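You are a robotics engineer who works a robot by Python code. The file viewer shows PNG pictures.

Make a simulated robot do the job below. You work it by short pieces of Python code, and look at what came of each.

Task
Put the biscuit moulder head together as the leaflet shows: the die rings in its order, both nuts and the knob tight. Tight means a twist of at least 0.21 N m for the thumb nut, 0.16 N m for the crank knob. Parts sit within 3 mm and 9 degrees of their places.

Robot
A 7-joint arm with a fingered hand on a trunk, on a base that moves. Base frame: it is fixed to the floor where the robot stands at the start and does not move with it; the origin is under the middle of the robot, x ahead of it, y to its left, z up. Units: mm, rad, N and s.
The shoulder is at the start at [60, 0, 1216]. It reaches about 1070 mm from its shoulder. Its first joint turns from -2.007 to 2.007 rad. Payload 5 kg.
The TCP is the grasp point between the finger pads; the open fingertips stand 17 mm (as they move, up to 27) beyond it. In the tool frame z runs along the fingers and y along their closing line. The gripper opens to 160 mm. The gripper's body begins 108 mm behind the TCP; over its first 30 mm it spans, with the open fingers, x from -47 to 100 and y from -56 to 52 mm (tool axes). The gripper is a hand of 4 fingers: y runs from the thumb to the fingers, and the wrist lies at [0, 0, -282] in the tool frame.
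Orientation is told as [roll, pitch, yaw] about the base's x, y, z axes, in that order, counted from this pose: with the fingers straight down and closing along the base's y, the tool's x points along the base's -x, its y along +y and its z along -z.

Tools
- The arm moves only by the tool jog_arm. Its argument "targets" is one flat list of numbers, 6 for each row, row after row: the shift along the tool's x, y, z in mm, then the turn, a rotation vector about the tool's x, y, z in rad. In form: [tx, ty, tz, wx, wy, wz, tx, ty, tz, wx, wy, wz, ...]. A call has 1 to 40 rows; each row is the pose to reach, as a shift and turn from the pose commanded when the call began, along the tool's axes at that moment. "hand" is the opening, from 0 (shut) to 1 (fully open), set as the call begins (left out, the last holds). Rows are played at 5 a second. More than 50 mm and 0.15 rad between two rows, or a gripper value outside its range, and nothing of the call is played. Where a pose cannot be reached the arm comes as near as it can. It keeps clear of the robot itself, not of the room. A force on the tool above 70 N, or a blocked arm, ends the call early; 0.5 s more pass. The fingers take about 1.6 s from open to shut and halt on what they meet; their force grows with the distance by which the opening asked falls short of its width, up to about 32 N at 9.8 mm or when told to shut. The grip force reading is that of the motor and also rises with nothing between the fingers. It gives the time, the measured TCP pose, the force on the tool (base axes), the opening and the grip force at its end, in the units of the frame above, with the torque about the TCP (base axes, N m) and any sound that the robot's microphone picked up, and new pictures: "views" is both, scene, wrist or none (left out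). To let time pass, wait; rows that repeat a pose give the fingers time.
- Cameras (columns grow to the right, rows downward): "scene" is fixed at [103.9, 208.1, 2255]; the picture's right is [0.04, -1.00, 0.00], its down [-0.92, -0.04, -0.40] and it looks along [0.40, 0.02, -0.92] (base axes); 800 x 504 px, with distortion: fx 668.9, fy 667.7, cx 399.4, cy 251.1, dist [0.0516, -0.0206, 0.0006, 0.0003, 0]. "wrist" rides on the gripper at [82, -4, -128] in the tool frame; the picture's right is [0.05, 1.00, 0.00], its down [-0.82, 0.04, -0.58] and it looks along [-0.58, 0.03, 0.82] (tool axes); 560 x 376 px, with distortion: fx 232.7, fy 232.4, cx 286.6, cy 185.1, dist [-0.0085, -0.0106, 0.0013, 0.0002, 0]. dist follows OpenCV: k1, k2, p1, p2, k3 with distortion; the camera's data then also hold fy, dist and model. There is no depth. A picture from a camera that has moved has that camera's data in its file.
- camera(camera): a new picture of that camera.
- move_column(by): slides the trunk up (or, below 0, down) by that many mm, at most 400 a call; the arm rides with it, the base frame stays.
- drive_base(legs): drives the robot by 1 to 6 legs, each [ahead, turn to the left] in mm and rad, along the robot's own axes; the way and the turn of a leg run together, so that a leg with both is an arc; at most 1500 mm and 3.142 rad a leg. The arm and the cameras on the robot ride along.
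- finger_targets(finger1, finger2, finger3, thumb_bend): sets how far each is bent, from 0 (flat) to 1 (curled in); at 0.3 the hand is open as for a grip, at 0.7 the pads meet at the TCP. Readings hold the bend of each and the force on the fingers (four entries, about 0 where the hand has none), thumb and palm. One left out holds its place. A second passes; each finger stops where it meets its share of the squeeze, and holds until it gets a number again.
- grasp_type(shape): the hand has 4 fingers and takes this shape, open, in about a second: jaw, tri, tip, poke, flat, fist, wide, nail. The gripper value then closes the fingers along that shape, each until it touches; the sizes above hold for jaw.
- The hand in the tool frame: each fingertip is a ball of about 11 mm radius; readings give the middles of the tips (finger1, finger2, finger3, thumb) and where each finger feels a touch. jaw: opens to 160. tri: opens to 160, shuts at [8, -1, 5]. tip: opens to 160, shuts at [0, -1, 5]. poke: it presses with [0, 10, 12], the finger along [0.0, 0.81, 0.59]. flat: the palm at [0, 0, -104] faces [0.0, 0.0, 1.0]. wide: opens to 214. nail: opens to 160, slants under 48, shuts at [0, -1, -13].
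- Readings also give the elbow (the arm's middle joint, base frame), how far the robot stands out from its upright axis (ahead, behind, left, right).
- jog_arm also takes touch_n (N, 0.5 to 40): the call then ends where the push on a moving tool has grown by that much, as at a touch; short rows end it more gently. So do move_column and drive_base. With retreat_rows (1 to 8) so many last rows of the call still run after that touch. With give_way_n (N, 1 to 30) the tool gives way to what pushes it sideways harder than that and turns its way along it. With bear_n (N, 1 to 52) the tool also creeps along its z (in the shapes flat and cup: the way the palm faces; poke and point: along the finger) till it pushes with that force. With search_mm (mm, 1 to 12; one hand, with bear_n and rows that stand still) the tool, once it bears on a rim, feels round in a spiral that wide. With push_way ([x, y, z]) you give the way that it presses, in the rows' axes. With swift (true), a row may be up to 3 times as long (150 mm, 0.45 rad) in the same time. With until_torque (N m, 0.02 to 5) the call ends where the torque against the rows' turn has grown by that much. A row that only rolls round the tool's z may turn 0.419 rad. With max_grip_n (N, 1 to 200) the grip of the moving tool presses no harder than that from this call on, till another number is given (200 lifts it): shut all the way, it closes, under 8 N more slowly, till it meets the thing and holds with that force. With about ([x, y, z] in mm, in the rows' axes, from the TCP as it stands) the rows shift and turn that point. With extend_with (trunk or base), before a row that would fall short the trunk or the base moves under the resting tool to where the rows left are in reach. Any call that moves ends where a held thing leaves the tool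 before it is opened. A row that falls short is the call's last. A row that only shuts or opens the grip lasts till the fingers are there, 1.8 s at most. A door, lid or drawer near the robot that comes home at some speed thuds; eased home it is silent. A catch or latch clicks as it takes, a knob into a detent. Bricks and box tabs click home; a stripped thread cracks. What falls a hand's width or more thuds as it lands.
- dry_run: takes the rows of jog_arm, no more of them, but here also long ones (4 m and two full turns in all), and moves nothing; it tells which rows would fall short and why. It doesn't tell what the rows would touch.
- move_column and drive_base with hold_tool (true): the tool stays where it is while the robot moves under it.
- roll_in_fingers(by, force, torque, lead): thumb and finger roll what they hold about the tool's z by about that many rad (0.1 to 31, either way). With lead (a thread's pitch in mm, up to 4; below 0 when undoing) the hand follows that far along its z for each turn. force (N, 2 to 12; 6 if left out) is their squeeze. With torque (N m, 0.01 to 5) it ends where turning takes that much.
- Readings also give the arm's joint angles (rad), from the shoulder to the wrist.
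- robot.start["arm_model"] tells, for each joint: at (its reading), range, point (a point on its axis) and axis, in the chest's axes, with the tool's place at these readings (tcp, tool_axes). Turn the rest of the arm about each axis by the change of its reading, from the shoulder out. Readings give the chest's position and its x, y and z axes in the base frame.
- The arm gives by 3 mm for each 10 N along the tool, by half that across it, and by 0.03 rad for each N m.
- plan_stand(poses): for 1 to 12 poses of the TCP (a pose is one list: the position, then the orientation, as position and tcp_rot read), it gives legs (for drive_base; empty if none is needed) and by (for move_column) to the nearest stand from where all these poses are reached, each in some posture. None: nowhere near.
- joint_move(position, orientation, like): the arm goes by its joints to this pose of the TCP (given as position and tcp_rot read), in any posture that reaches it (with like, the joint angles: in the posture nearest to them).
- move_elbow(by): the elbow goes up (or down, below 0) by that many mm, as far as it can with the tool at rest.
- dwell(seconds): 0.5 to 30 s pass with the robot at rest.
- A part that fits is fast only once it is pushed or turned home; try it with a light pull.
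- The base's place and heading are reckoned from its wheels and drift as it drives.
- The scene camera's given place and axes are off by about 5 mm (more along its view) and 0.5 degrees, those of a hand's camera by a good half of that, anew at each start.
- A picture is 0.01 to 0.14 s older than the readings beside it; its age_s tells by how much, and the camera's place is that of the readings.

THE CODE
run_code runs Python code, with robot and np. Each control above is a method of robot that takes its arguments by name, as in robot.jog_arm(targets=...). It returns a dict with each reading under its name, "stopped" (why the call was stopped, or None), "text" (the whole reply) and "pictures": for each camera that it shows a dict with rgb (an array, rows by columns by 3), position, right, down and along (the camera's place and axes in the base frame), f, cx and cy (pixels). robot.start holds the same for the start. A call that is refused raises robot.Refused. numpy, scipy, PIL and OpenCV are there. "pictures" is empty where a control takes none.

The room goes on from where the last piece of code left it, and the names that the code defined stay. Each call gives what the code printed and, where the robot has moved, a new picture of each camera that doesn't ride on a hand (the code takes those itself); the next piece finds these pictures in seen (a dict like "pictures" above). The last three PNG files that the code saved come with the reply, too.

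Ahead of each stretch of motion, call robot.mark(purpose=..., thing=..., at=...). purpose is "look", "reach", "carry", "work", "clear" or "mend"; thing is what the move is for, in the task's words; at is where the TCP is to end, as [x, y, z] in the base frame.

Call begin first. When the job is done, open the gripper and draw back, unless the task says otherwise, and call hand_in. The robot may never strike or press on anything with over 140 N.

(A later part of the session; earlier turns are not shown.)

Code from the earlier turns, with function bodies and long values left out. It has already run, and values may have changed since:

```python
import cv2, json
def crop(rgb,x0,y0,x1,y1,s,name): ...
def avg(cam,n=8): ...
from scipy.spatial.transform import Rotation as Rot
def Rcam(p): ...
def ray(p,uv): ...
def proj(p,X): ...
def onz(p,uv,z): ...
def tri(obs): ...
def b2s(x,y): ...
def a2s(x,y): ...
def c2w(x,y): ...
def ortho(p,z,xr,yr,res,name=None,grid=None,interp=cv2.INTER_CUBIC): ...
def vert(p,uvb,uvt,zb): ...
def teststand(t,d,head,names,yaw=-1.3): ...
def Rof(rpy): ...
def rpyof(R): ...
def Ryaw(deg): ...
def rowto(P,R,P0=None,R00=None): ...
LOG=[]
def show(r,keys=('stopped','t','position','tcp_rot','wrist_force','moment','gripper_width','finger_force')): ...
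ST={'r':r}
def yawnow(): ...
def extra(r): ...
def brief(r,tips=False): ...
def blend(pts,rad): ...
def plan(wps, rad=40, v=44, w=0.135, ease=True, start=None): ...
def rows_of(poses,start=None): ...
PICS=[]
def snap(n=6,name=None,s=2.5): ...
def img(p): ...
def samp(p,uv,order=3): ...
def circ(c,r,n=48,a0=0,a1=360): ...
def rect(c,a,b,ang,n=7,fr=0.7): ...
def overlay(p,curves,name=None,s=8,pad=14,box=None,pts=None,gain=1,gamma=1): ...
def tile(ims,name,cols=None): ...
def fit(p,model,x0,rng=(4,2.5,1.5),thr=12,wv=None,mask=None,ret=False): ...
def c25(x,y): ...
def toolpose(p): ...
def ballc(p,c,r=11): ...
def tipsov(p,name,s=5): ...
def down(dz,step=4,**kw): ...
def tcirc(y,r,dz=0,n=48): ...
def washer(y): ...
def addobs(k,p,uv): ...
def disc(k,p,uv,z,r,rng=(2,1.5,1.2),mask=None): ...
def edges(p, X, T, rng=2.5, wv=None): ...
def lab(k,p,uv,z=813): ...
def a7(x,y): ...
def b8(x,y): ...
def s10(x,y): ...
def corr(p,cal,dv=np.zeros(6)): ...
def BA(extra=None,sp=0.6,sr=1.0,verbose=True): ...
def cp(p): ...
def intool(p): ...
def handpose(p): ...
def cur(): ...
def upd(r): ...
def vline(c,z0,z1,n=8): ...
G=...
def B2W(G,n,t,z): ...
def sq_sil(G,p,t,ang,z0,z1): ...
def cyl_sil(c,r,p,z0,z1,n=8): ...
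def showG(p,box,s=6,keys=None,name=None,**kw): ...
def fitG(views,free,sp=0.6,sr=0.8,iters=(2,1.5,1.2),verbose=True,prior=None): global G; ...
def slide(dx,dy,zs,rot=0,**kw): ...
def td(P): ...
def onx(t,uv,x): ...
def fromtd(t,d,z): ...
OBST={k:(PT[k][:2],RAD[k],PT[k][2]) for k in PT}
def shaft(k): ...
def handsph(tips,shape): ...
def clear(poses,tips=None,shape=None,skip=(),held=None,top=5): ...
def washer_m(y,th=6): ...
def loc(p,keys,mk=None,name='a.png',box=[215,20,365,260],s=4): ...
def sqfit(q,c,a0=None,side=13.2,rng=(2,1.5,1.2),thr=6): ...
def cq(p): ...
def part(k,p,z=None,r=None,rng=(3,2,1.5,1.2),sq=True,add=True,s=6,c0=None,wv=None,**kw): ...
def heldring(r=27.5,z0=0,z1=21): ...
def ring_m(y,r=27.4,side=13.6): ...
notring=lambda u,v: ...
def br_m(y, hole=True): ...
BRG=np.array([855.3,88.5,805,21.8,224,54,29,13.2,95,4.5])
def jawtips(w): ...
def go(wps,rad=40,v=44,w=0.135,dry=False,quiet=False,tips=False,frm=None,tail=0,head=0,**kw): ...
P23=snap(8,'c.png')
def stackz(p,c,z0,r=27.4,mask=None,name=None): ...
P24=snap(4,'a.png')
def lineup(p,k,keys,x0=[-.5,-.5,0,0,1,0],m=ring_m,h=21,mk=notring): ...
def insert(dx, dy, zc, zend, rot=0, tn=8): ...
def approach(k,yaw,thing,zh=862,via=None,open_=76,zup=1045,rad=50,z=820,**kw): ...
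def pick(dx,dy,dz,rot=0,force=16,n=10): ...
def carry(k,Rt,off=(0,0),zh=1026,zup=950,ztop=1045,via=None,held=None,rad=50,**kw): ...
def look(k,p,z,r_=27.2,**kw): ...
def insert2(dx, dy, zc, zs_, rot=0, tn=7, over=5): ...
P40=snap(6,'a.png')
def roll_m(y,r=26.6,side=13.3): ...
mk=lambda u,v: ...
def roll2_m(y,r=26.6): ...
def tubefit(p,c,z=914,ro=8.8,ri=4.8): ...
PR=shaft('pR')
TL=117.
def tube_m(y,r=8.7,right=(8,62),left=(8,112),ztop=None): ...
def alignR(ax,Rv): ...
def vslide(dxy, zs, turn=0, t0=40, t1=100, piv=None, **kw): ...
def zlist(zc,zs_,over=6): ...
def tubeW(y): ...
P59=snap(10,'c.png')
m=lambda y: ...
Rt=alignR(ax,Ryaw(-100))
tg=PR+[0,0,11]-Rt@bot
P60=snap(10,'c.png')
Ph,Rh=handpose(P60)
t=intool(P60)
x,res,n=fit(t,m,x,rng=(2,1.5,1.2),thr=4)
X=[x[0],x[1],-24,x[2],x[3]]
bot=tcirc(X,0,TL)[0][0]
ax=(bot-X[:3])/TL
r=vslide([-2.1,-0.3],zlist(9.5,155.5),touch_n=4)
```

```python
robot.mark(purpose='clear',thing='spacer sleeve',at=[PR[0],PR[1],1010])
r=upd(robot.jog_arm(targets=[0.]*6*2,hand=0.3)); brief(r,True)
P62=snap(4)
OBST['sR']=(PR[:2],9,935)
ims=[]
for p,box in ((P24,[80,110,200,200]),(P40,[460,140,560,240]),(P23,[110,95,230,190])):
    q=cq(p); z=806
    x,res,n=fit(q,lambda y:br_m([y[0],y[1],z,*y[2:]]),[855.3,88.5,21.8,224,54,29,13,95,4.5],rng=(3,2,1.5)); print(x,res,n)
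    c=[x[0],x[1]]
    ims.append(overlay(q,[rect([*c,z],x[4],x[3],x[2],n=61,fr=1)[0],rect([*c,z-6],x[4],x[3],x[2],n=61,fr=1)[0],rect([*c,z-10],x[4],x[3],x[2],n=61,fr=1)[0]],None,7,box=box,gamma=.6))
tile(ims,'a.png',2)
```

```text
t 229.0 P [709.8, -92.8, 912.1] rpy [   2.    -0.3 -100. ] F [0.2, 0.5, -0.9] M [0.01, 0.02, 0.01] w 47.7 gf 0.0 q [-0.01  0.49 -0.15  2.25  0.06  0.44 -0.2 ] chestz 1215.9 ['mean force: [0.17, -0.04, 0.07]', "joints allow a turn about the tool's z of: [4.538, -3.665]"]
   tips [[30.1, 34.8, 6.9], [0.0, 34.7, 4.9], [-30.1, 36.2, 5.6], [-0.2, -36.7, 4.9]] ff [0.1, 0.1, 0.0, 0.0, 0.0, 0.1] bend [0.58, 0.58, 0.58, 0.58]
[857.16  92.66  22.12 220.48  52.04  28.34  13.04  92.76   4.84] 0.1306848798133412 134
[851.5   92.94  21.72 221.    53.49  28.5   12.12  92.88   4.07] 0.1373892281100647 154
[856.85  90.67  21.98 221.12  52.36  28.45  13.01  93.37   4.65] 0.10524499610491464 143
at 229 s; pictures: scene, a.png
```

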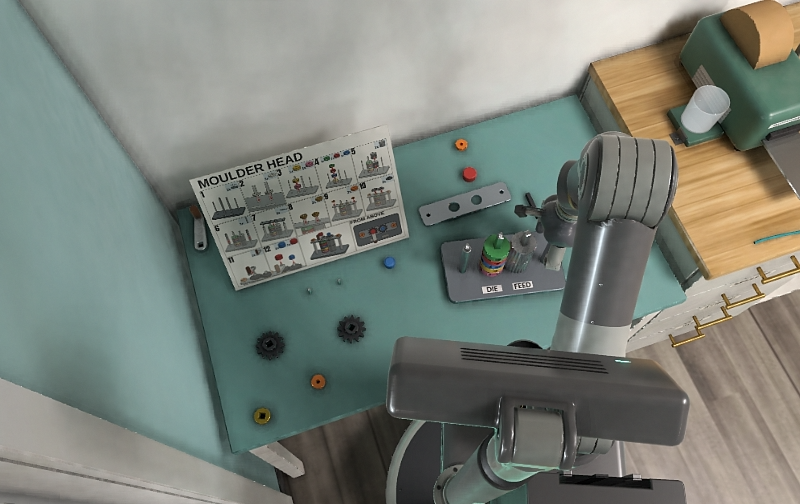

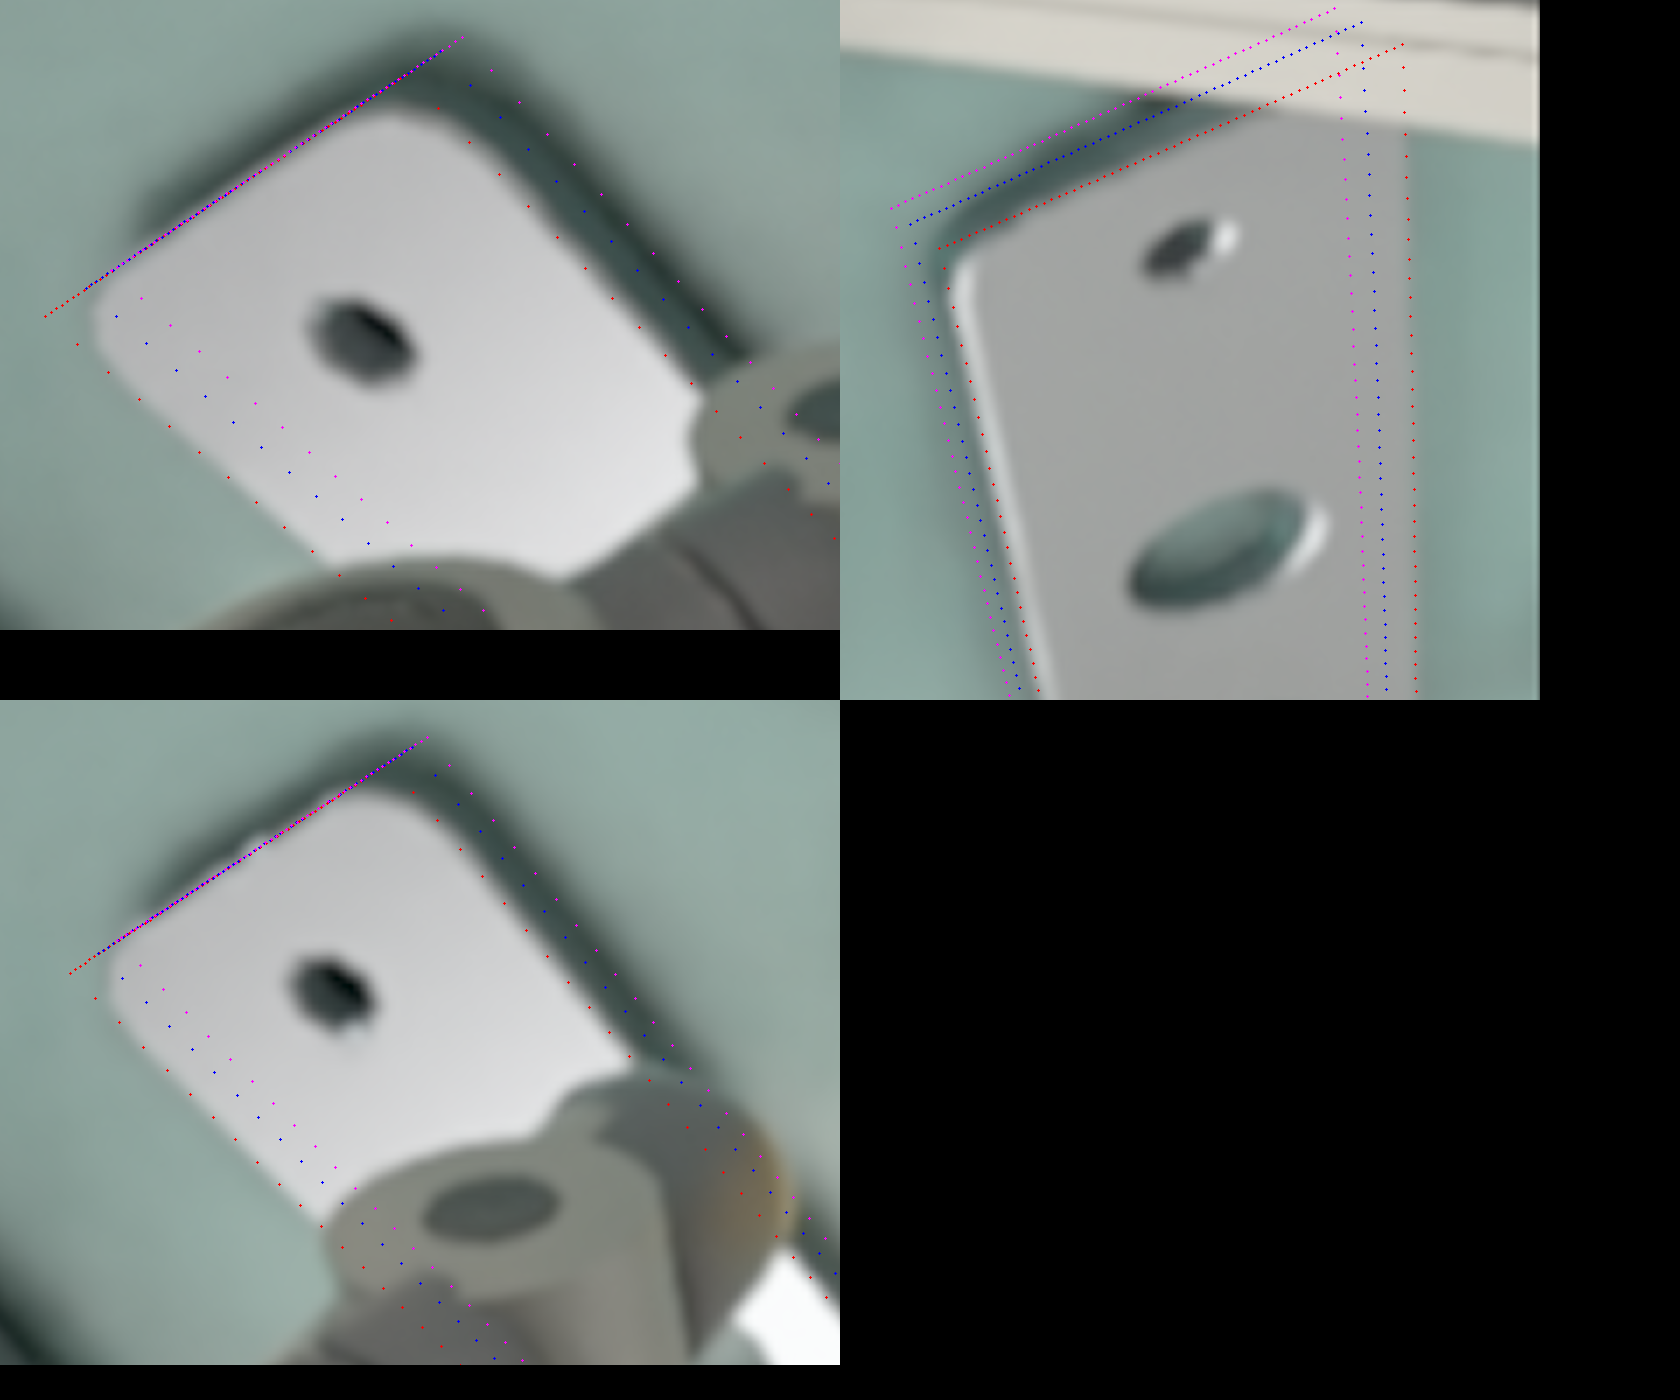

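```python
print(G)
s=avg('scene'); crop(s['rgb'],150,50,650,400,3,'a.png')
```

```text
{'ox': np.float64(695.0818459783492), 'oy': np.float64(0.5780106981434282), 'phi': np.float64(10.087812150028086), 'zp': np.float64(812.9493152310287), 's': np.float64(28.929965340941592), 'a': np.float64(11.740020539448441), 'zF': np.float64(981.2841886607932), 'zD': np.float64(982.6545999474655), 'zS': np.float64(995.1695470498379), 'rS': np.float64(2.8374716994398157), 'ln': np.float64(-55.21651095443281), 'lt': np.float64(35.10925134992368), 'lw': np.float64(17.0095823598462), 'll': np.float64(45.60304667427371), 'pw': 150, 'pl': 270, 'pn': 0, 'sp': np.float64(95.13313477660671), 'zP': np.float64(957.8891432895707), 'rP': np.float64(3.112161997490905), 'ch': np.float64(1.5270298384011898), 'aF': np.float64(12.376854168929986), 'h0': 105}
0.7172709392510228
at 229 s; pictures: a.png
```

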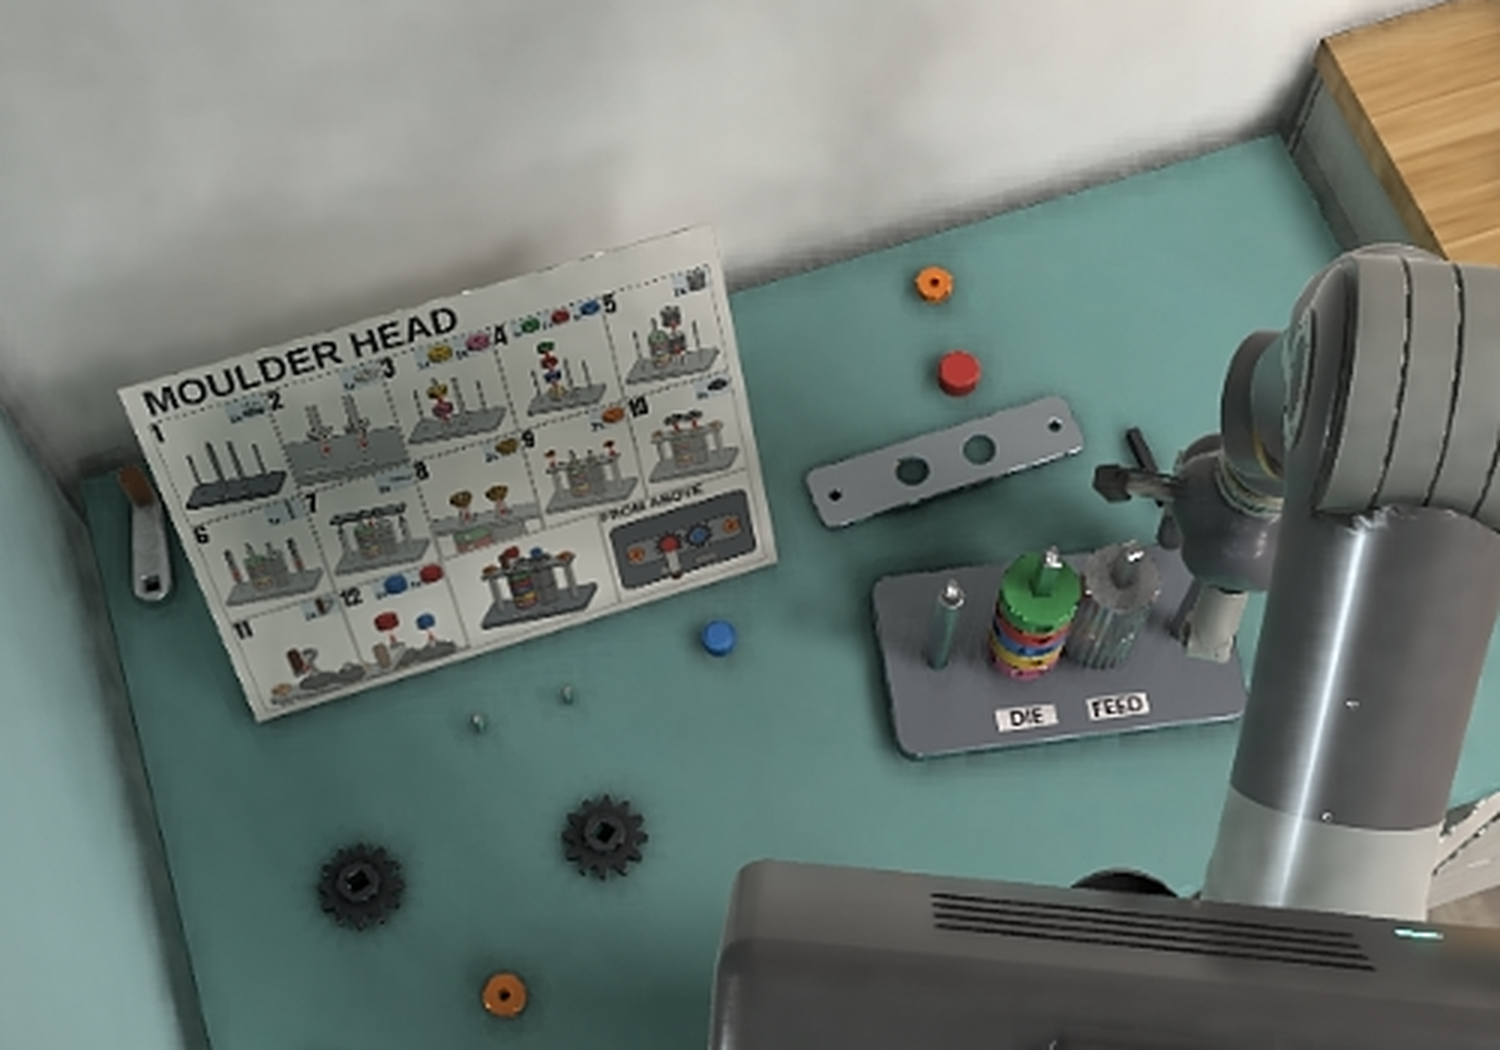

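```python
brief(ST['r'],True)
Rb=Ryaw(21.8-90)
for ox in (0,8,12):
  for oy in (0,-2):
    tg=np.r_[BRG[:2],0]+Rb@[ox,oy,0]
    print(ox,oy,clear([(np.r_[tg[:2],816],Rb)]*3,jawtips(68),'jaw',skip=('table','sR','pR','fstack','feed','stack','die','plate')+tuple('br%d'%i for i in range(7)),top=4))
tg=np.r_[BRG[:2],0]+Rb@[9,0,0]
P,Rc=cur()
wps=[([P[0],P[1],1035],Rc),([tg[0]-15,tg[1]-25,1000],Rb),([tg[0],tg[1],930],Rb),([tg[0],tg[1],858],Rb)]
ps=plan(wps,50); print(len(ps),clear(ps,jawtips(68),'jaw',skip=('table',),top=8))
go(wps,50,dry=True);
```

```text
t 229.0 P [709.8, -92.8, 912.1] rpy [   2.    -0.3 -100. ] F [0.2, 0.5, -0.9] M [0.01, 0.02, 0.01] w 47.7 gf 0.0 q [-0.01  0.49 -0.15  2.25  0.06  0.44 -0.2 ] chestz 1215.9 ['mean force: [0.17, -0.04, 0.07]', "joints allow a turn about the tool's z of: [4.538, -3.665]"]
   tips [[30.1, 34.8, 6.9], [0.0, 34.7, 4.9], [-30.1, 36.2, 5.6], [-0.2, -36.7, 4.9]] ff [0.1, 0.1, 0.0, 0.0, 0.0, 0.1] bend [0.58, 0.58, 0.58, 0.58]
0 0 [('knob', (-2.6, 0, 19)), ('pL', (54.6, 0, 4)), ('leaf', (64.2, 2, 4)), ('sL', (67.4, 0, 4))]
0 -2 [('knob', (-0.9, 0, 19)), ('pL', (54.0, 0, 4)), ('leaf', (65.0, 0, 4)), ('sL', (66.9, 0, 4))]
8 0 [('knob', (1.1, 2, 19)), ('pL', (52.3, 0, 4)), ('leaf', (57.3, 0, 4)), ('sL', (65.5, 0, 4))]
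8 -2 [('knob', (2.6, 0, 19)), ('pL', (51.6, 0, 4)), ('leaf', (58.2, 0, 4)), ('sL', (65.0, 0, 4))]
12 0 [('knob', (3.6, 2, 19)), ('pL', (51.1, 0, 4)), ('leaf', (53.9, 0, 4)), ('sL', (64.6, 0, 4))]
12 -2 [('knob', (5.0, 0, 19)), ('pL', (50.4, 0, 4)), ('leaf', (54.9, 0, 4)), ('sL', (64.1, 0, 4))]
12 [('feed', (18.5, 4, 24)), ('sR', (22.2, 0, 12)), ('pR', (27.2, 0, 12)), ('fstack', (27.5, 0, 24)), ('knob', (28.3, 11, 18)), ('br2', (38.0, 11, 18)), ('br3', (38.0, 11, 12)), ('br4', (38.1, 11, 6))]
12 rows every row is in reach
fingertips at the last pose, as now bent (base frame): [[873.0, 137.0, 850.0], [885.0, 110.0, 851.0], [897.0, 82.0, 851.0], [819.0, 83.0, 852.0]]
at 229 s; pictures: scene
```

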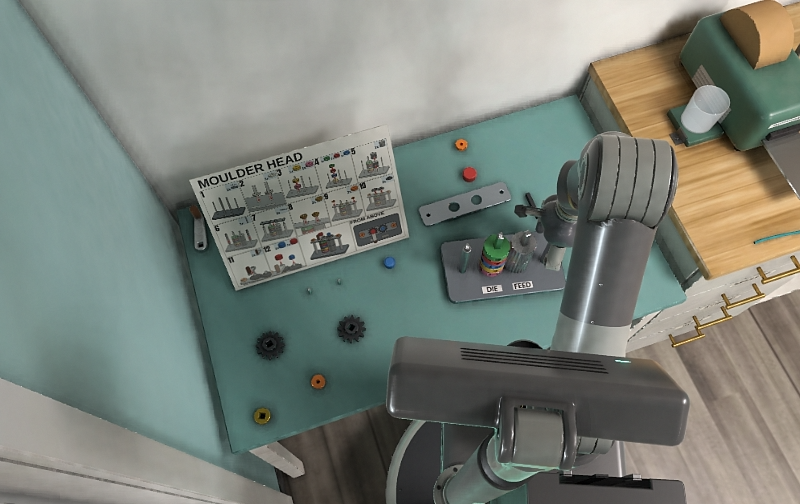

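```python
tg=np.r_[BRG[:2],0]+Rb@[12,-.5,0]
robot.mark(purpose='reach',thing='bridge plate',at=[float(tg[0]),float(tg[1]),816.])
wps=[([P[0],P[1],1035],Rc),([tg[0]-15,tg[1]-25,1000],Rb),([tg[0],tg[1],930],Rb),([tg[0],tg[1],856],Rb)]
r=go(wps,50,tips=True,hand=67/160)
P63=snap(6,'a.png')
q=cq(P63); ims=[]
m=lambda y:br_m([y[0],y[1],805,y[2],224,y[3],29,13.2,95,4.5])
x,res,n=fit(q,m,[855.3,88.5,21.8,54],rng=(4,2.5,1.5,1.2)); print(x,res,n)
overlay(q,[m(x)[0]],'b.png',4,box=[170,0,400,376])
Ph,Rh=handpose(P63); print(Ph,np.degrees(rpyof(Rh)),Rh.T@(np.r_[x[:2],805]-Ph))
```

```text
t 231.8 P [851.0, 99.3, 854.8] rpy [ -0.1  -0.1 -68.2] F [-0.8, -0.3, 0.2] M [0.01, 0.01, 0.02] w 66.1 gf 0.0 q [-0.26  0.86 -0.01  1.68 -0.17  0.7  -0.32] chestz 1215.9 ["joints allow a turn about the tool's z of: [4.363, -3.142]"]
   tips [[30.5, 44.3, 7.4], [-1.2, 44.0, 5.3], [-30.0, 44.1, 5.9], [0.0, -46.0, 5.0]] ff [0.0, 0.0, 0.0, 0.1, 0.1, 0.1] bend [0.53, 0.53, 0.53, 0.54]
[856.    89.01  21.78  52.58] 0.28442290543556653 105
[849.56  96.79 853.47] [ -0.08  -0.19 -68.2 ] [-9.45  3.16 48.49]
at 232 s; pictures: scene, a.png, b.png
```

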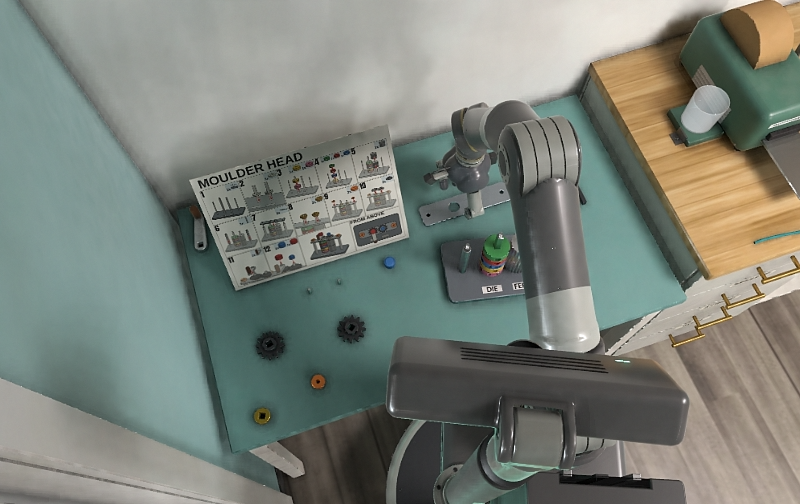

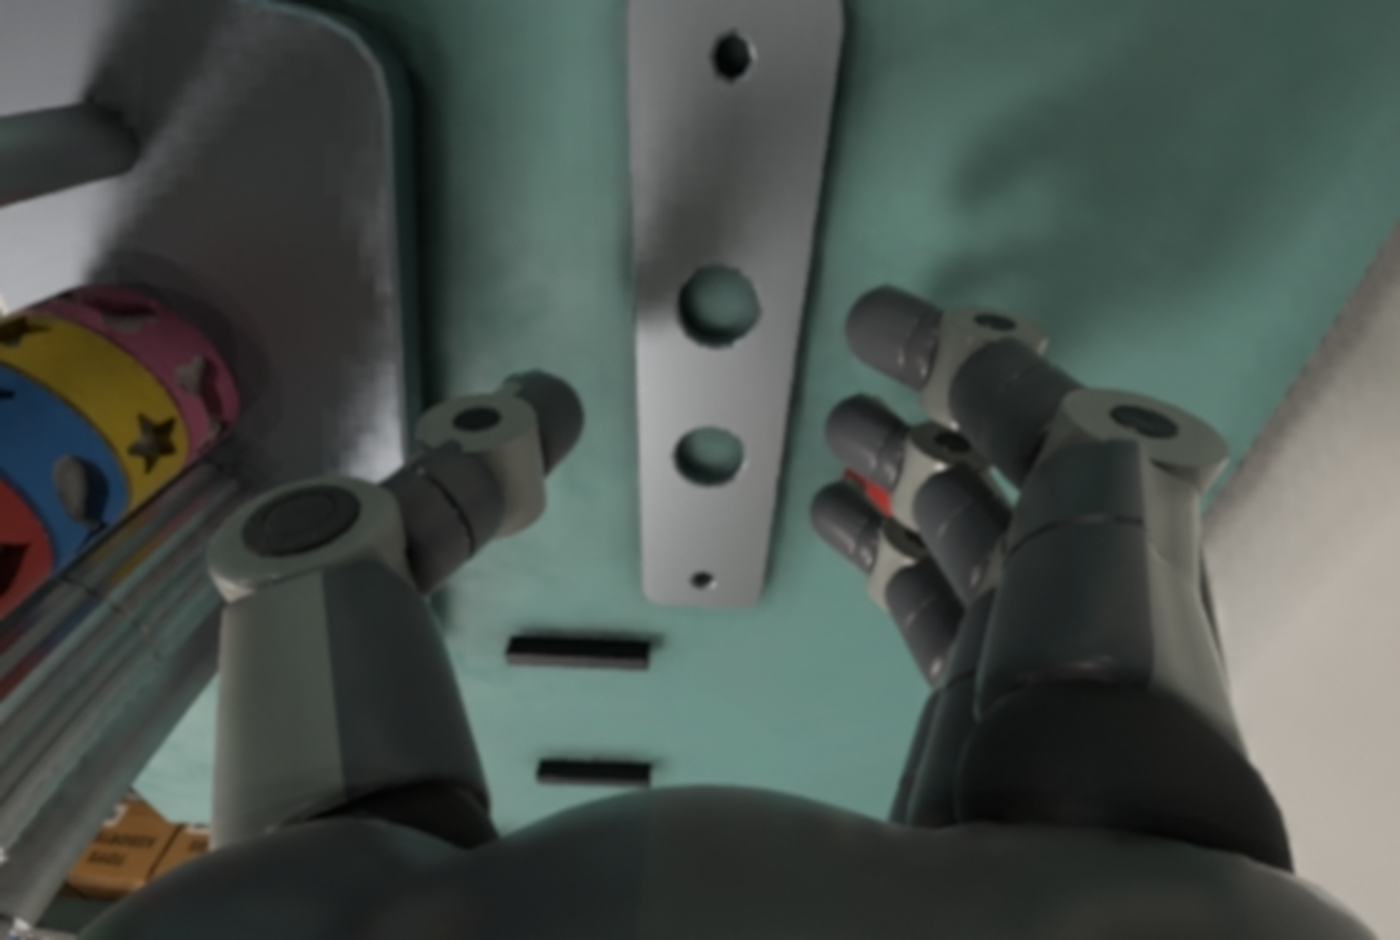

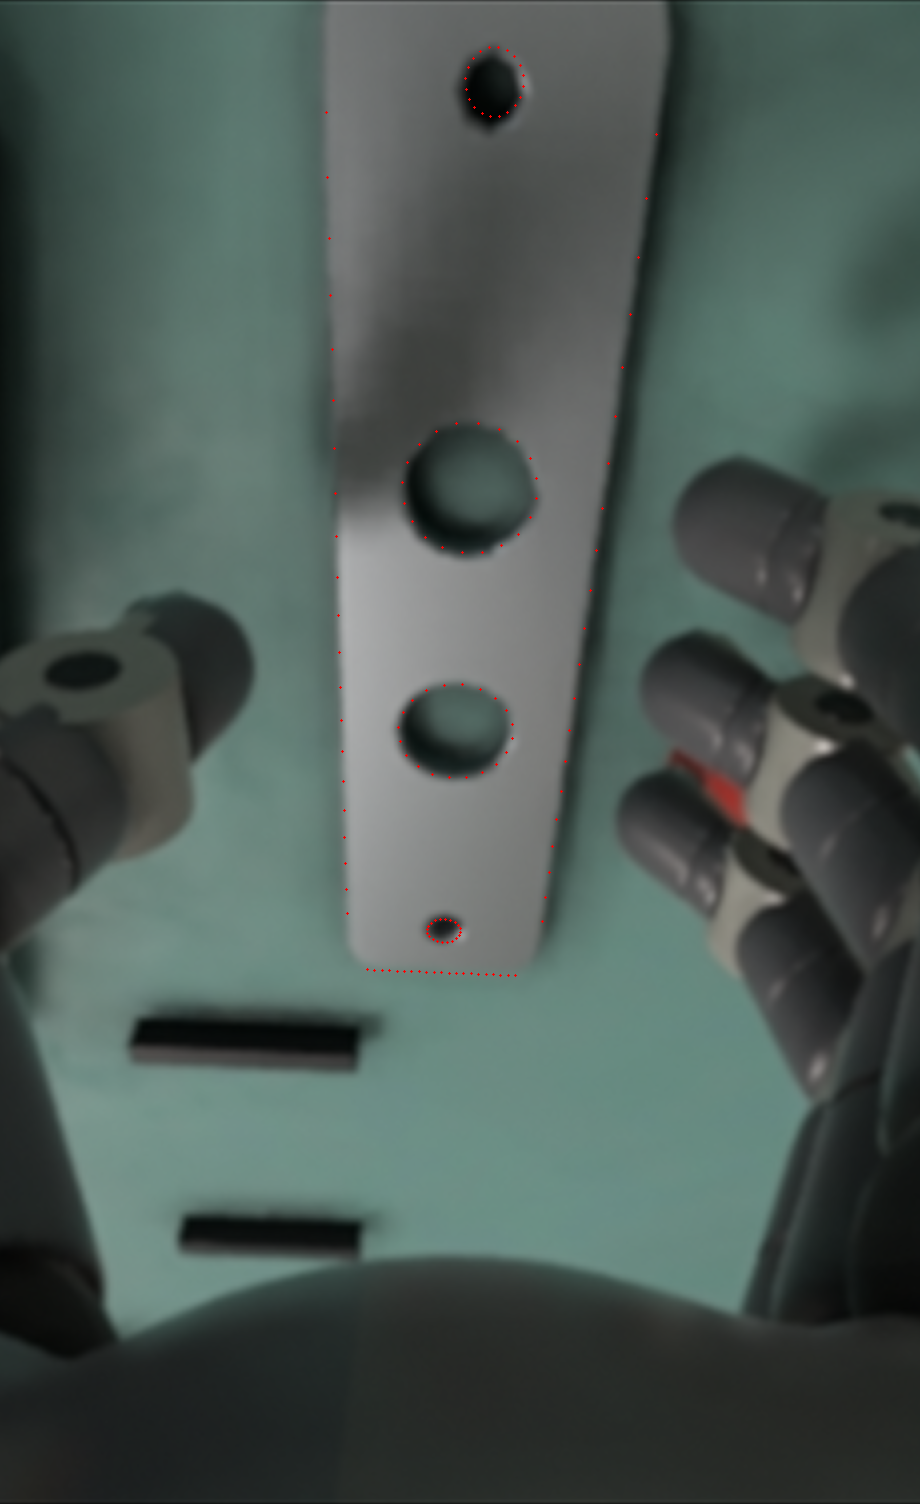

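```python
r=slide(2,3.3,[8,15,21,26,30,33,35.5,37.5,39,40.5],touch_n=3); brief(r,True)
P64=snap(4,'a.png')
```

```text
t 234.5 P [854.1, 102.7, 819.2] rpy [  0.1   0.1 -68.3] F [-1.0, -0.3, 0.6] M [0.04, -0.01, 0.0] w 66.0 gf 0.0 q [-0.26  0.94 -0.01  1.65 -0.15  0.64 -0.3 ] chestz 1215.9 ['touch: [[30.9, 43.3, 19.4], -, -, -]', "joints allow a turn about the tool's z of: [4.363, -3.316]", "stopped in row 10: the force on the tool changed by as much as was asked; the commanded pose now lies on the row's line, as far along as the tool got"]
   tips [[30.4, 44.1, 5.7], [-1.2, 44.0, 5.3], [-30.0, 44.1, 5.9], [-0.3, -46.3, 3.8]] ff [1.4, 0.1, 0.0, 0.0, 0.0, 0.0] bend [0.53, 0.53, 0.53, 0.54]
at 235 s; pictures: scene, a.png
```

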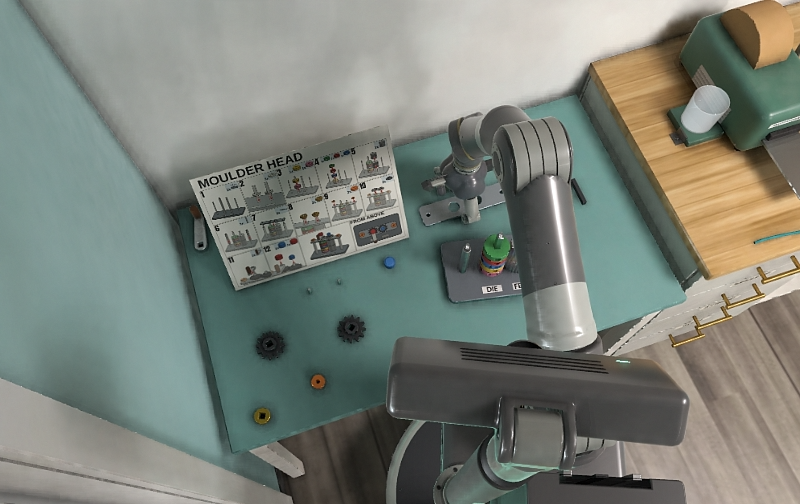

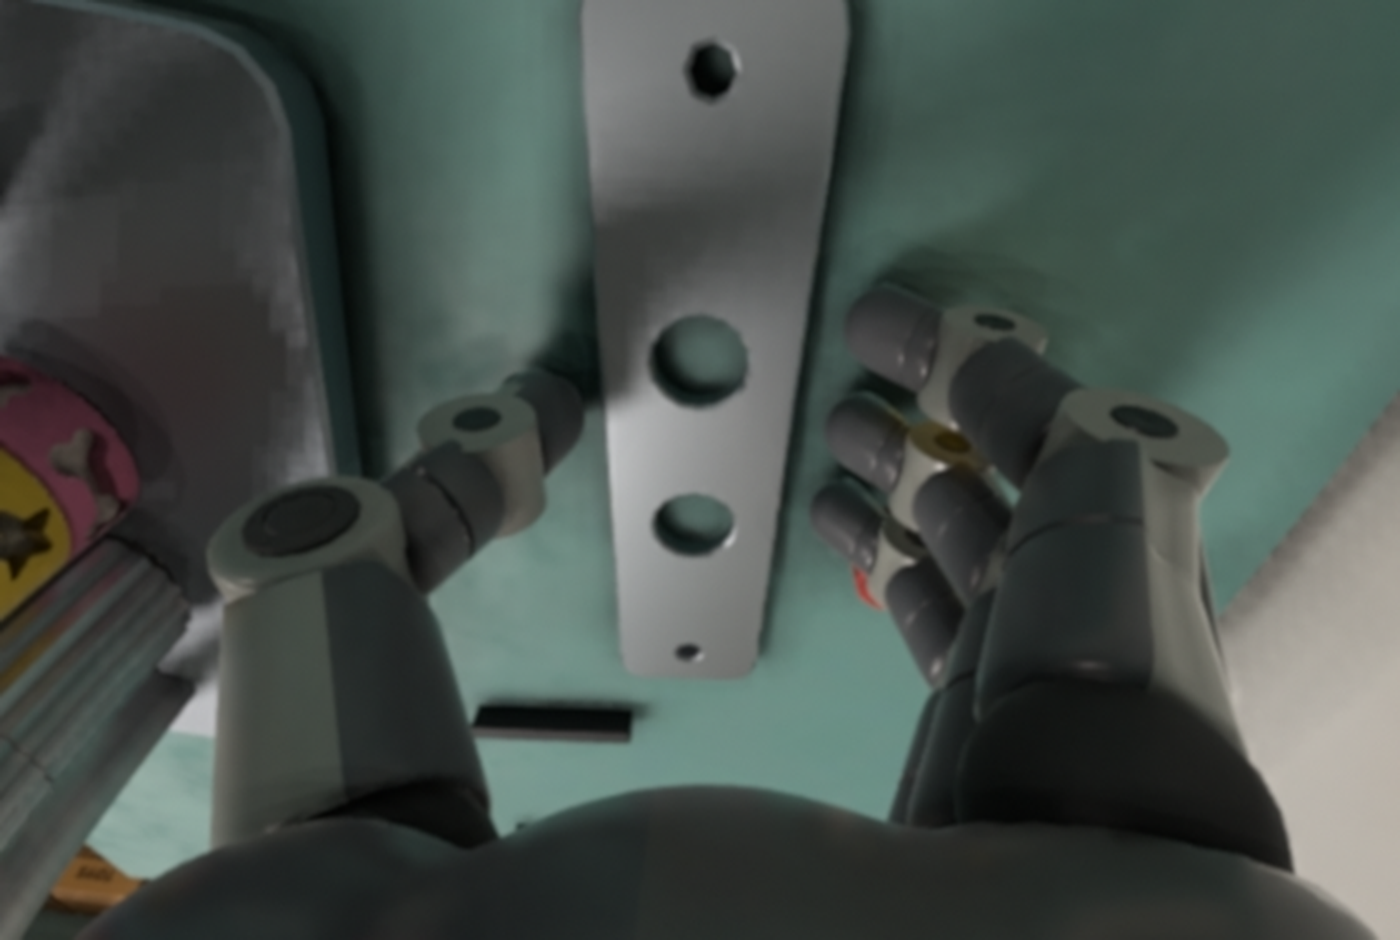

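```python
def br_t(y,wid=52.6):
    # tool frame: cx,cy,z(top),rx,ry,rz(deg)
    X,T=br_m([0,0,0,90,224,wid,29,13.2,95,4.8]); R=Rot.from_rotvec(np.radians(y[3:6]))
    return np.array(y[:3])+R.apply(X),R.apply(T)
t=intool(P64); cq(P64); t['spl']=P64['spl']
x,res,n=fit(t,br_t,[-11.5,0,12,0,0,0],rng=(4,2.5,1.5,1.2)); print('before',x,res,n)
r=upd(robot.jog_arm(targets=[0.]*6*8,hand=0,max_grip_n=16,bear_n=3)); brief(r,True)
P65=snap(6,'a.png'); cq(P65); t=intool(P65)
x,res,n=fit(t,br_t,x,rng=(4,2.5,1.5,1.2)); print('after',x,res,n); XB=x
overlay(t,[br_t(x)[0]],'b.png',4,box=[170,0,400,300]);
```

```text
before [-12.66  -1.6   13.37  -1.41   0.56  -0.13] 0.2862684562112376 105
t 237.1 P [854.5, 102.7, 819.4] rpy [  0.1  -0.1 -68.2] F [0.7, 1.0, 2.8] M [0.0, 0.04, -0.04] w 47.0 gf 5.5 q [-0.26  0.94 -0.01  1.65 -0.15  0.65 -0.3 ] chestz 1215.9 ['mean force: [1.17, 1.1, 3.46]', 'touch: [[29.7, 24.4, 12.1], [-0.3, 25.0, 13.1], [-30.1, 24.4, 12.4], [0.0, -29.2, 11.0]]', "joints allow a turn about the tool's z of: [4.363, -3.316]"]
   tips [[29.3, 31.7, 5.7], [0.0, 31.8, 5.9], [-30.3, 32.1, 5.8], [-0.6, -35.4, 2.8]] ff [1.7, 0.8, 1.3, 0.0, 3.2, 0.0] bend [0.59, 0.59, 0.59, 0.57]
after [-13.28  -1.91  15.39   0.43  -0.31   0.09] 0.3000198630741683 98
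at 237 s; pictures: scene, a.png, b.png
```

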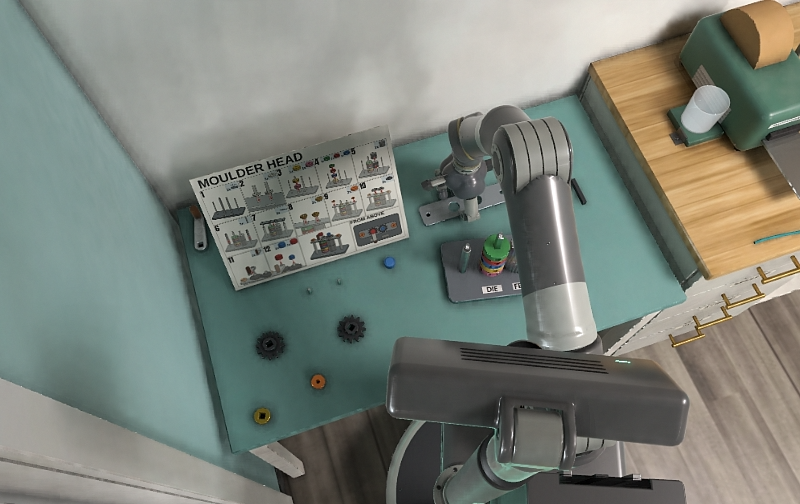

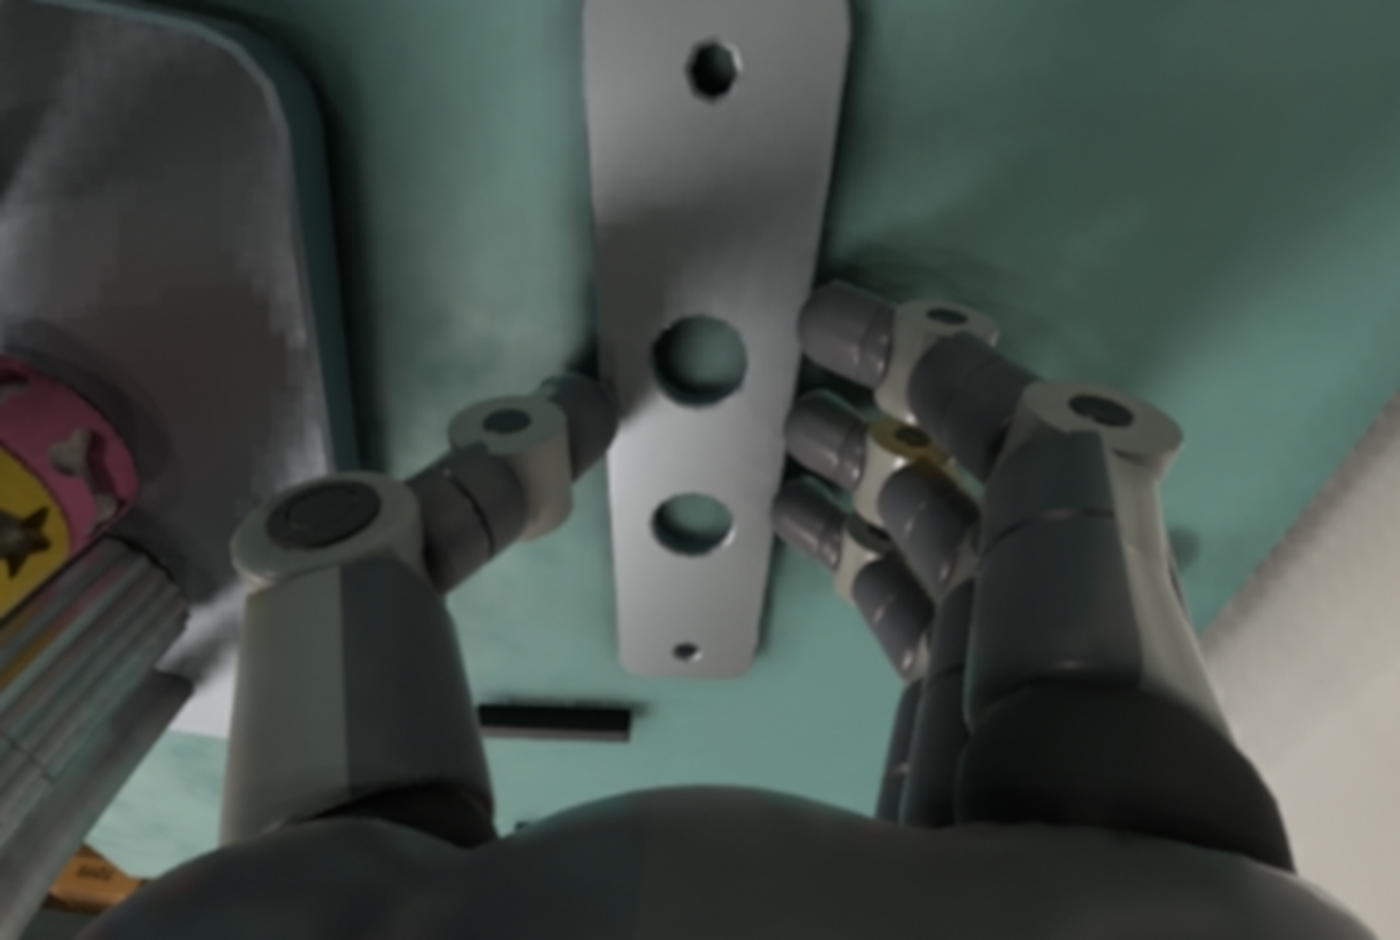

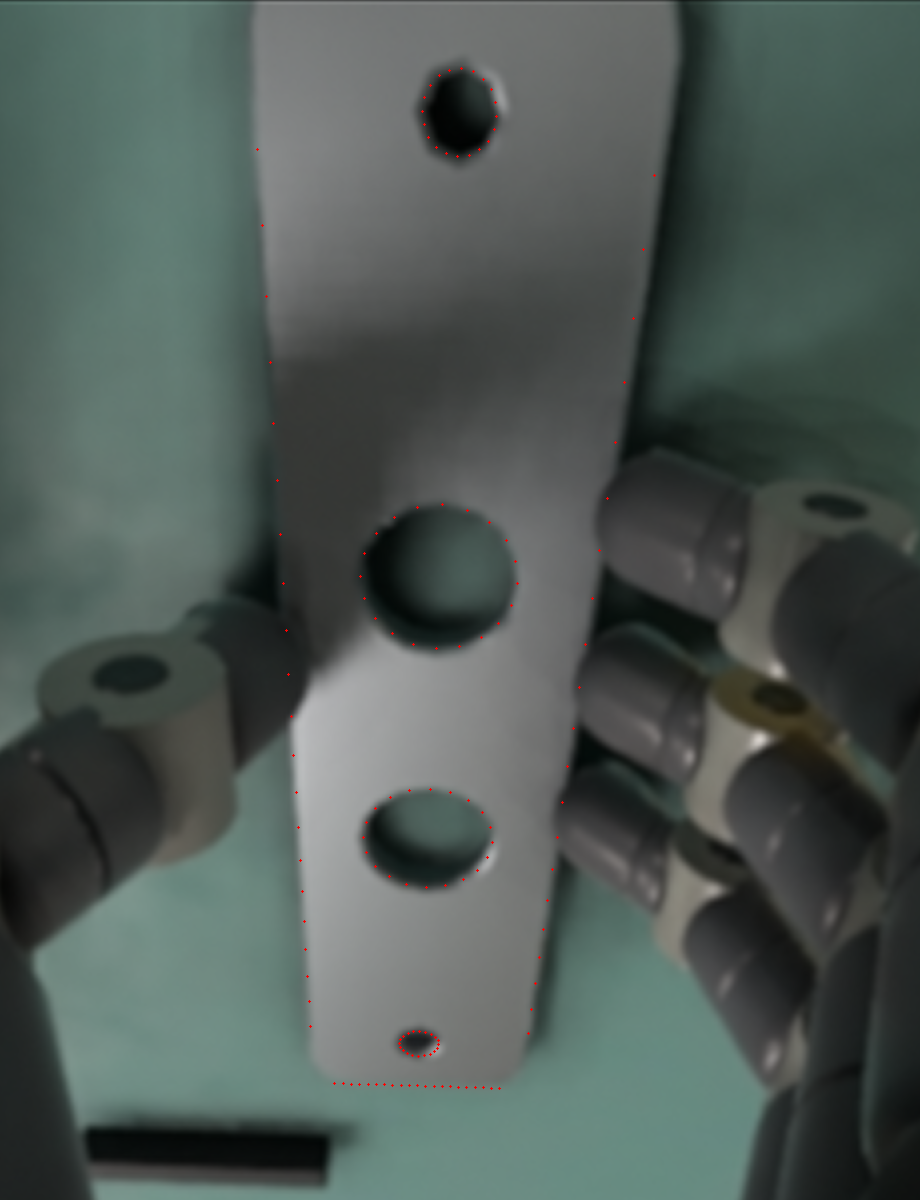

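```python
for i,l in enumerate(LOG):
    if l.get('shape')=='nail': print(i,l['t'],l['position'],'w',l['gripper_width'],'gf',l['finger_force'],l['fingertips'],l['bend'],l['finger forces'],l.get('touch'),l['wrist_force'])
print(ST['r']['text'])
nl=[(i,p['r']['gripper_width']) for i,p in enumerate(PICS) if p['r'].get('shape')=='nail']; print(nl)
tile([cv2.resize(PICS[i]['rgb'][60:260,150:430],None,fx=2.6,fy=2.6,interpolation=cv2.INTER_CUBIC) for i,w in nl[:6]],'a.png',2)
```

```text
0 3.8 [706.1, -315.5, 1093.8] w 160.1 gf 0.0 [[30.3, 123.8, -14.4], [-0.4, 89.4, 5.6], [-30.3, 123.8, -14.1], [0.1, -92.8, 3.8]] [0.01, 0.3, 0.01, 0.28] [0.0, 0.0, 0.0, 0.0, 0.1, 0.1] None [-0.1, -0.3, 0.2]
1 6.0 [595.2, -149.3, 915.5] w 50.9 gf 0.0 [[30.0, 124.6, -14.6], [-0.1, 32.3, -12.5], [-30.0, 125.2, -15.2], [-0.1, -35.5, -10.1]] [0.01, 0.64, 0.01, 0.94] [0.0, 0.0, 0.1, 0.0, 0.0, 0.1] None [-0.4, 0.1, -0.1]
2 7.4 [586.5, -143.2, 826.2] w 47.6 gf 0.0 [[30.0, 124.6, -14.6], [0.0, 32.9, -12.0], [-30.0, 125.2, -15.2], [0.2, -35.9, -14.1]] [0.01, 0.63, 0.01, 0.46] [0.0, 0.0, 0.0, 0.0, 0.0, 0.0] None [0.6, 0.8, 0.0]
3 10.4 [586.0, -142.1, 798.8] w 48.0 gf 0.2 [[30.0, 124.6, -14.6], [0.0, 32.9, -12.0], [-30.0, 125.2, -15.2], [0.1, -35.4, -14.2]] [0.01, 0.63, 0.01, 0.46] [0.0, 0.4, 0.0, 0.1, 0.0, 0.0] [None, [-5.7, 28.1, -0.3], None, None] [0.5, -0.3, 0.7]
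4 12.8 [585.1, -140.7, 801.1] w 28.5 gf 4.9 [[29.7, 112.5, -5.0], [0.0, 22.8, -12.2], [-29.6, 113.9, -5.6], [0.2, -28.2, -13.6]] [0.12, 0.69, 0.11, 0.52] [2.6, 3.0, 2.2, 0.0, 2.9, 0.0] [[29.4, 112.1, 3.1], [1.4, 16.7, -3.6], [-30.0, 114.8, 2.9], [-0.9, -19.3, -3.8]] [-0.8, 2.3, 5.9]
5 14.1 [585.6, -141.0, 832.1] w 26.5 gf 5.0 [[30.1, 99.4, 2.3], [0.6, 21.8, -10.0], [-29.7, 104.3, -0.1], [0.2, -28.2, -13.6]] [0.23, 0.69, 0.2, 0.53] [0.0, 4.0, 0.0, 0.0, 3.9, 0.0] [None, [0.6, 16.9, -3.2], None, [-0.3, -19.0, -2.8]] [-0.2, -0.5, 0.0]
6 17.3 [700.2, -33.0, 1049.8] w 26.5 gf 4.6 [[30.1, 99.4, 2.3], [0.6, 21.8, -10.0], [-29.6, 100.6, 2.0], [0.2, -28.2, -13.6]] [0.23, 0.69, 0.23, 0.53] [0.0, 3.6, 0.1, 0.0, 3.6, 0.1] [None, [1.3, 16.1, -1.7], None, [-1.4, -19.0, -1.2]] [-0.1, 0.3, -0.3]
7 18.3 [702.9, -26.3, 999.2] w 26.5 gf 5.5 [[30.1, 99.4, 2.3], [0.6, 21.8, -10.0], [-29.6, 100.6, 2.0], [0.2, -28.2, -13.6]] [0.23, 0.69, 0.23, 0.53] [0.1, 3.7, 0.0, 0.0, 3.6, 0.0] [None, [1.0, 16.4, -1.9], None, [-1.2, -18.4, -2.0]] [0.6, 0.2, -0.4]
8 23.8 [701.7, -26.7, 900.4] w 26.7 gf 4.9 [[30.1, 99.4, 2.3], [-0.1, 22.9, -12.3], [-29.6, 100.6, 2.0], [0.0, -28.2, -12.6]] [0.23, 0.69, 0.23, 0.53] [0.1, 4.6, 0.0, 0.1, 4.8, 0.0] [None, [1.1, 16.4, -1.7], None, [-1.5, -20.1, -2.2]] [-0.4, 0.6, -0.5]
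9 25.4 [701.8, -26.6, 900.3] w 47.5 gf 0.0 [[30.0, 125.1, -14.9], [-0.2, 32.5, -12.3], [-29.5, 123.7, -13.9], [0.2, -36.1, -14.3]] [0.01, 0.63, 0.02, 0.46] [0.0, 0.0, 0.1, 0.1, 0.1, 0.1] None [-1.4, 0.4, -0.2]
10 31.6 [568.6, 566.5, 834.5] w 47.2 gf 0.2 [[30.0, 125.1, -14.9], [-0.2, 32.5, -12.3], [-30.5, 123.5, -15.3], [0.2, -36.1, -14.3]] [0.01, 0.63, 0.02, 0.46] [0.1, 0.0, 0.0, 0.0, 0.0, 0.0] None [-0.3, 0.1, -0.2]
11 34.5 [564.5, 562.8, 798.7] w 47.7 gf 0.2 [[30.0, 125.1, -14.9], [-0.2, 32.5, -12.3], [-30.5, 123.5, -15.3], [0.2, -36.1, -14.3]] [0.01, 0.63, 0.02, 0.46] [0.0, 0.8, 0.1, 0.0, 0.6, 0.1] [None, [0.0, 26.7, -0.6], None, [-0.1, -31.9, -0.7]] [0.1, 0.4, 0.7]
12 36.6 [563.6, 564.0, 800.6] w 27.3 gf 5.0 [[29.8, 113.3, -6.5], [-0.2, 21.6, -11.7], [-29.7, 111.8, -4.3], [0.2, -29.4, -14.0]] [0.1, 0.7, 0.13, 0.52] [2.1, 3.4, 3.0, 0.0, 3.4, 0.0] [[29.7, 113.1, 2.9], [-1.3, 14.8, -8.5], [-29.7, 112.2, 2.8], [1.6, -19.8, -3.2]] [-2.1, 1.1, 4.1]
13 37.6 [564.0, 561.7, 822.8] w 26.8 gf 5.3 [[30.3, 109.7, -3.1], [0.4, 23.3, -12.8], [-30.1, 100.1, 2.3], [0.0, -27.4, -13.1]] [0.13, 0.7, 0.22, 0.52] [0.0, 4.0, 0.0, 0.0, 4.2, 0.0] [None, [-1.5, 14.9, -7.9], None, [0.9, -19.7, -2.9]] [-0.7, 1.2, 0.3]
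14 42.9 [690.8, 29.5, 1011.5] w 25.3 gf 4.9 [[30.3, 109.7, -3.1], [-0.1, 22.9, -10.9], [-30.1, 100.1, 2.3], [0.3, -28.1, -14.5]] [0.13, 0.69, 0.22, 0.52] [0.0, 3.4, 0.0, 0.0, 3.9, 0.0] [None, [-0.8, 15.3, -7.0], None, [1.4, -18.9, -1.9]] [0.5, -0.5, 0.1]
15 45.1 [693.5, 31.1, 983.9] w 26.3 gf 5.7 [[30.3, 109.7, -3.1], [0.0, 23.0, -12.6], [-30.1, 100.1, 2.3], [0.3, -28.1, -14.5]] [0.13, 0.7, 0.22, 0.52] [0.0, 4.3, 0.0, 0.0, 5.6, 0.0] [None, [-0.9, 15.0, -6.3], None, [1.3, -19.8, -2.6]] [-0.1, 0.3, -0.8]
16 50.1 [693.2, 30.7, 897.2] w 25.2 gf 5.6 [[30.3, 109.7, -3.1], [0.3, 23.2, -11.3], [-30.1, 100.1, 2.3], [0.3, -28.1, -14.5]] [0.13, 0.69, 0.22, 0.52] [0.0, 3.5, 0.0, 0.0, 4.1, 0.1] [None, [0.2, 15.8, -6.2], None, [2.9, -18.8, -2.2]] [-1.7, 0.6, -0.1]
17 51.7 [693.3, 30.5, 897.3] w 47.9 gf 0.1 [[30.1, 122.2, -13.1], [0.1, 34.4, -11.8], [-29.1, 123.7, -15.0], [0.4, -35.8, -13.9]] [0.03, 0.62, 0.02, 0.46] [0.0, 0.1, 0.0, 0.1, 0.0, 0.1] None [-0.1, 0.6, -0.6]
t: 237.1
position: [854.5, 102.7, 819.4]
tcp_rot: [0.002, -0.001, -1.19]
wrist_force: [0.7, 1.0, 2.8]
mean force: [1.17, 1.1, 3.46]
moment: [0.0, 0.04, -0.04]
gripper_width: 47.0
finger_force: 5.5
shape: jaw
bend: [0.59, 0.59, 0.59, 0.57]
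finger forces: [1.7, 0.8, 1.3, 0.0, 3.2, 0.0]
fingertips: [[29.3, 31.7, 5.7], [0.0, 31.8, 5.9], [-30.3, 32.1, 5.8], [-0.6, -35.4, 2.8]]
touch: [[29.7, 24.4, 12.1], [-0.3, 25.0, 13.1], [-30.1, 24.4, 12.4], [0.0, -29.2, 11.0]]
joint angles: [-0.258, 0.937, -0.01, 1.646, -0.154, 0.646, -0.3]
elbow: [619.9, 44.1, 1414.5]
joints allow a turn about the tool's z of: [4.363, -3.316]
trunk travel left (down, up): [-825.0, 165.0]
robot x, y, heading: [235.3, -47.7, 0.01]
stands out: [708.0, 302.0, 345.0, 345.0]
chest position: [235.7, -42.8, 1215.9]
chest axes: [[1.0, 0.0049, 0.0], [-0.0049, 1.0, -0.0002], [0.0, 0.0002, 1.0]]
[(0, 50.9), (1, 47.6), (2, 48.0), (3, 28.5), (4, 26.5), (5, 26.5), (6, 26.5), (7, 26.7), (8, 47.5), (9, 47.2), (10, 47.7), (11, 26.8), (12, 25.3), (13, 26.3), (14, 25.2), (15, 47.9)]
at 237 s; pictures: a.png
```

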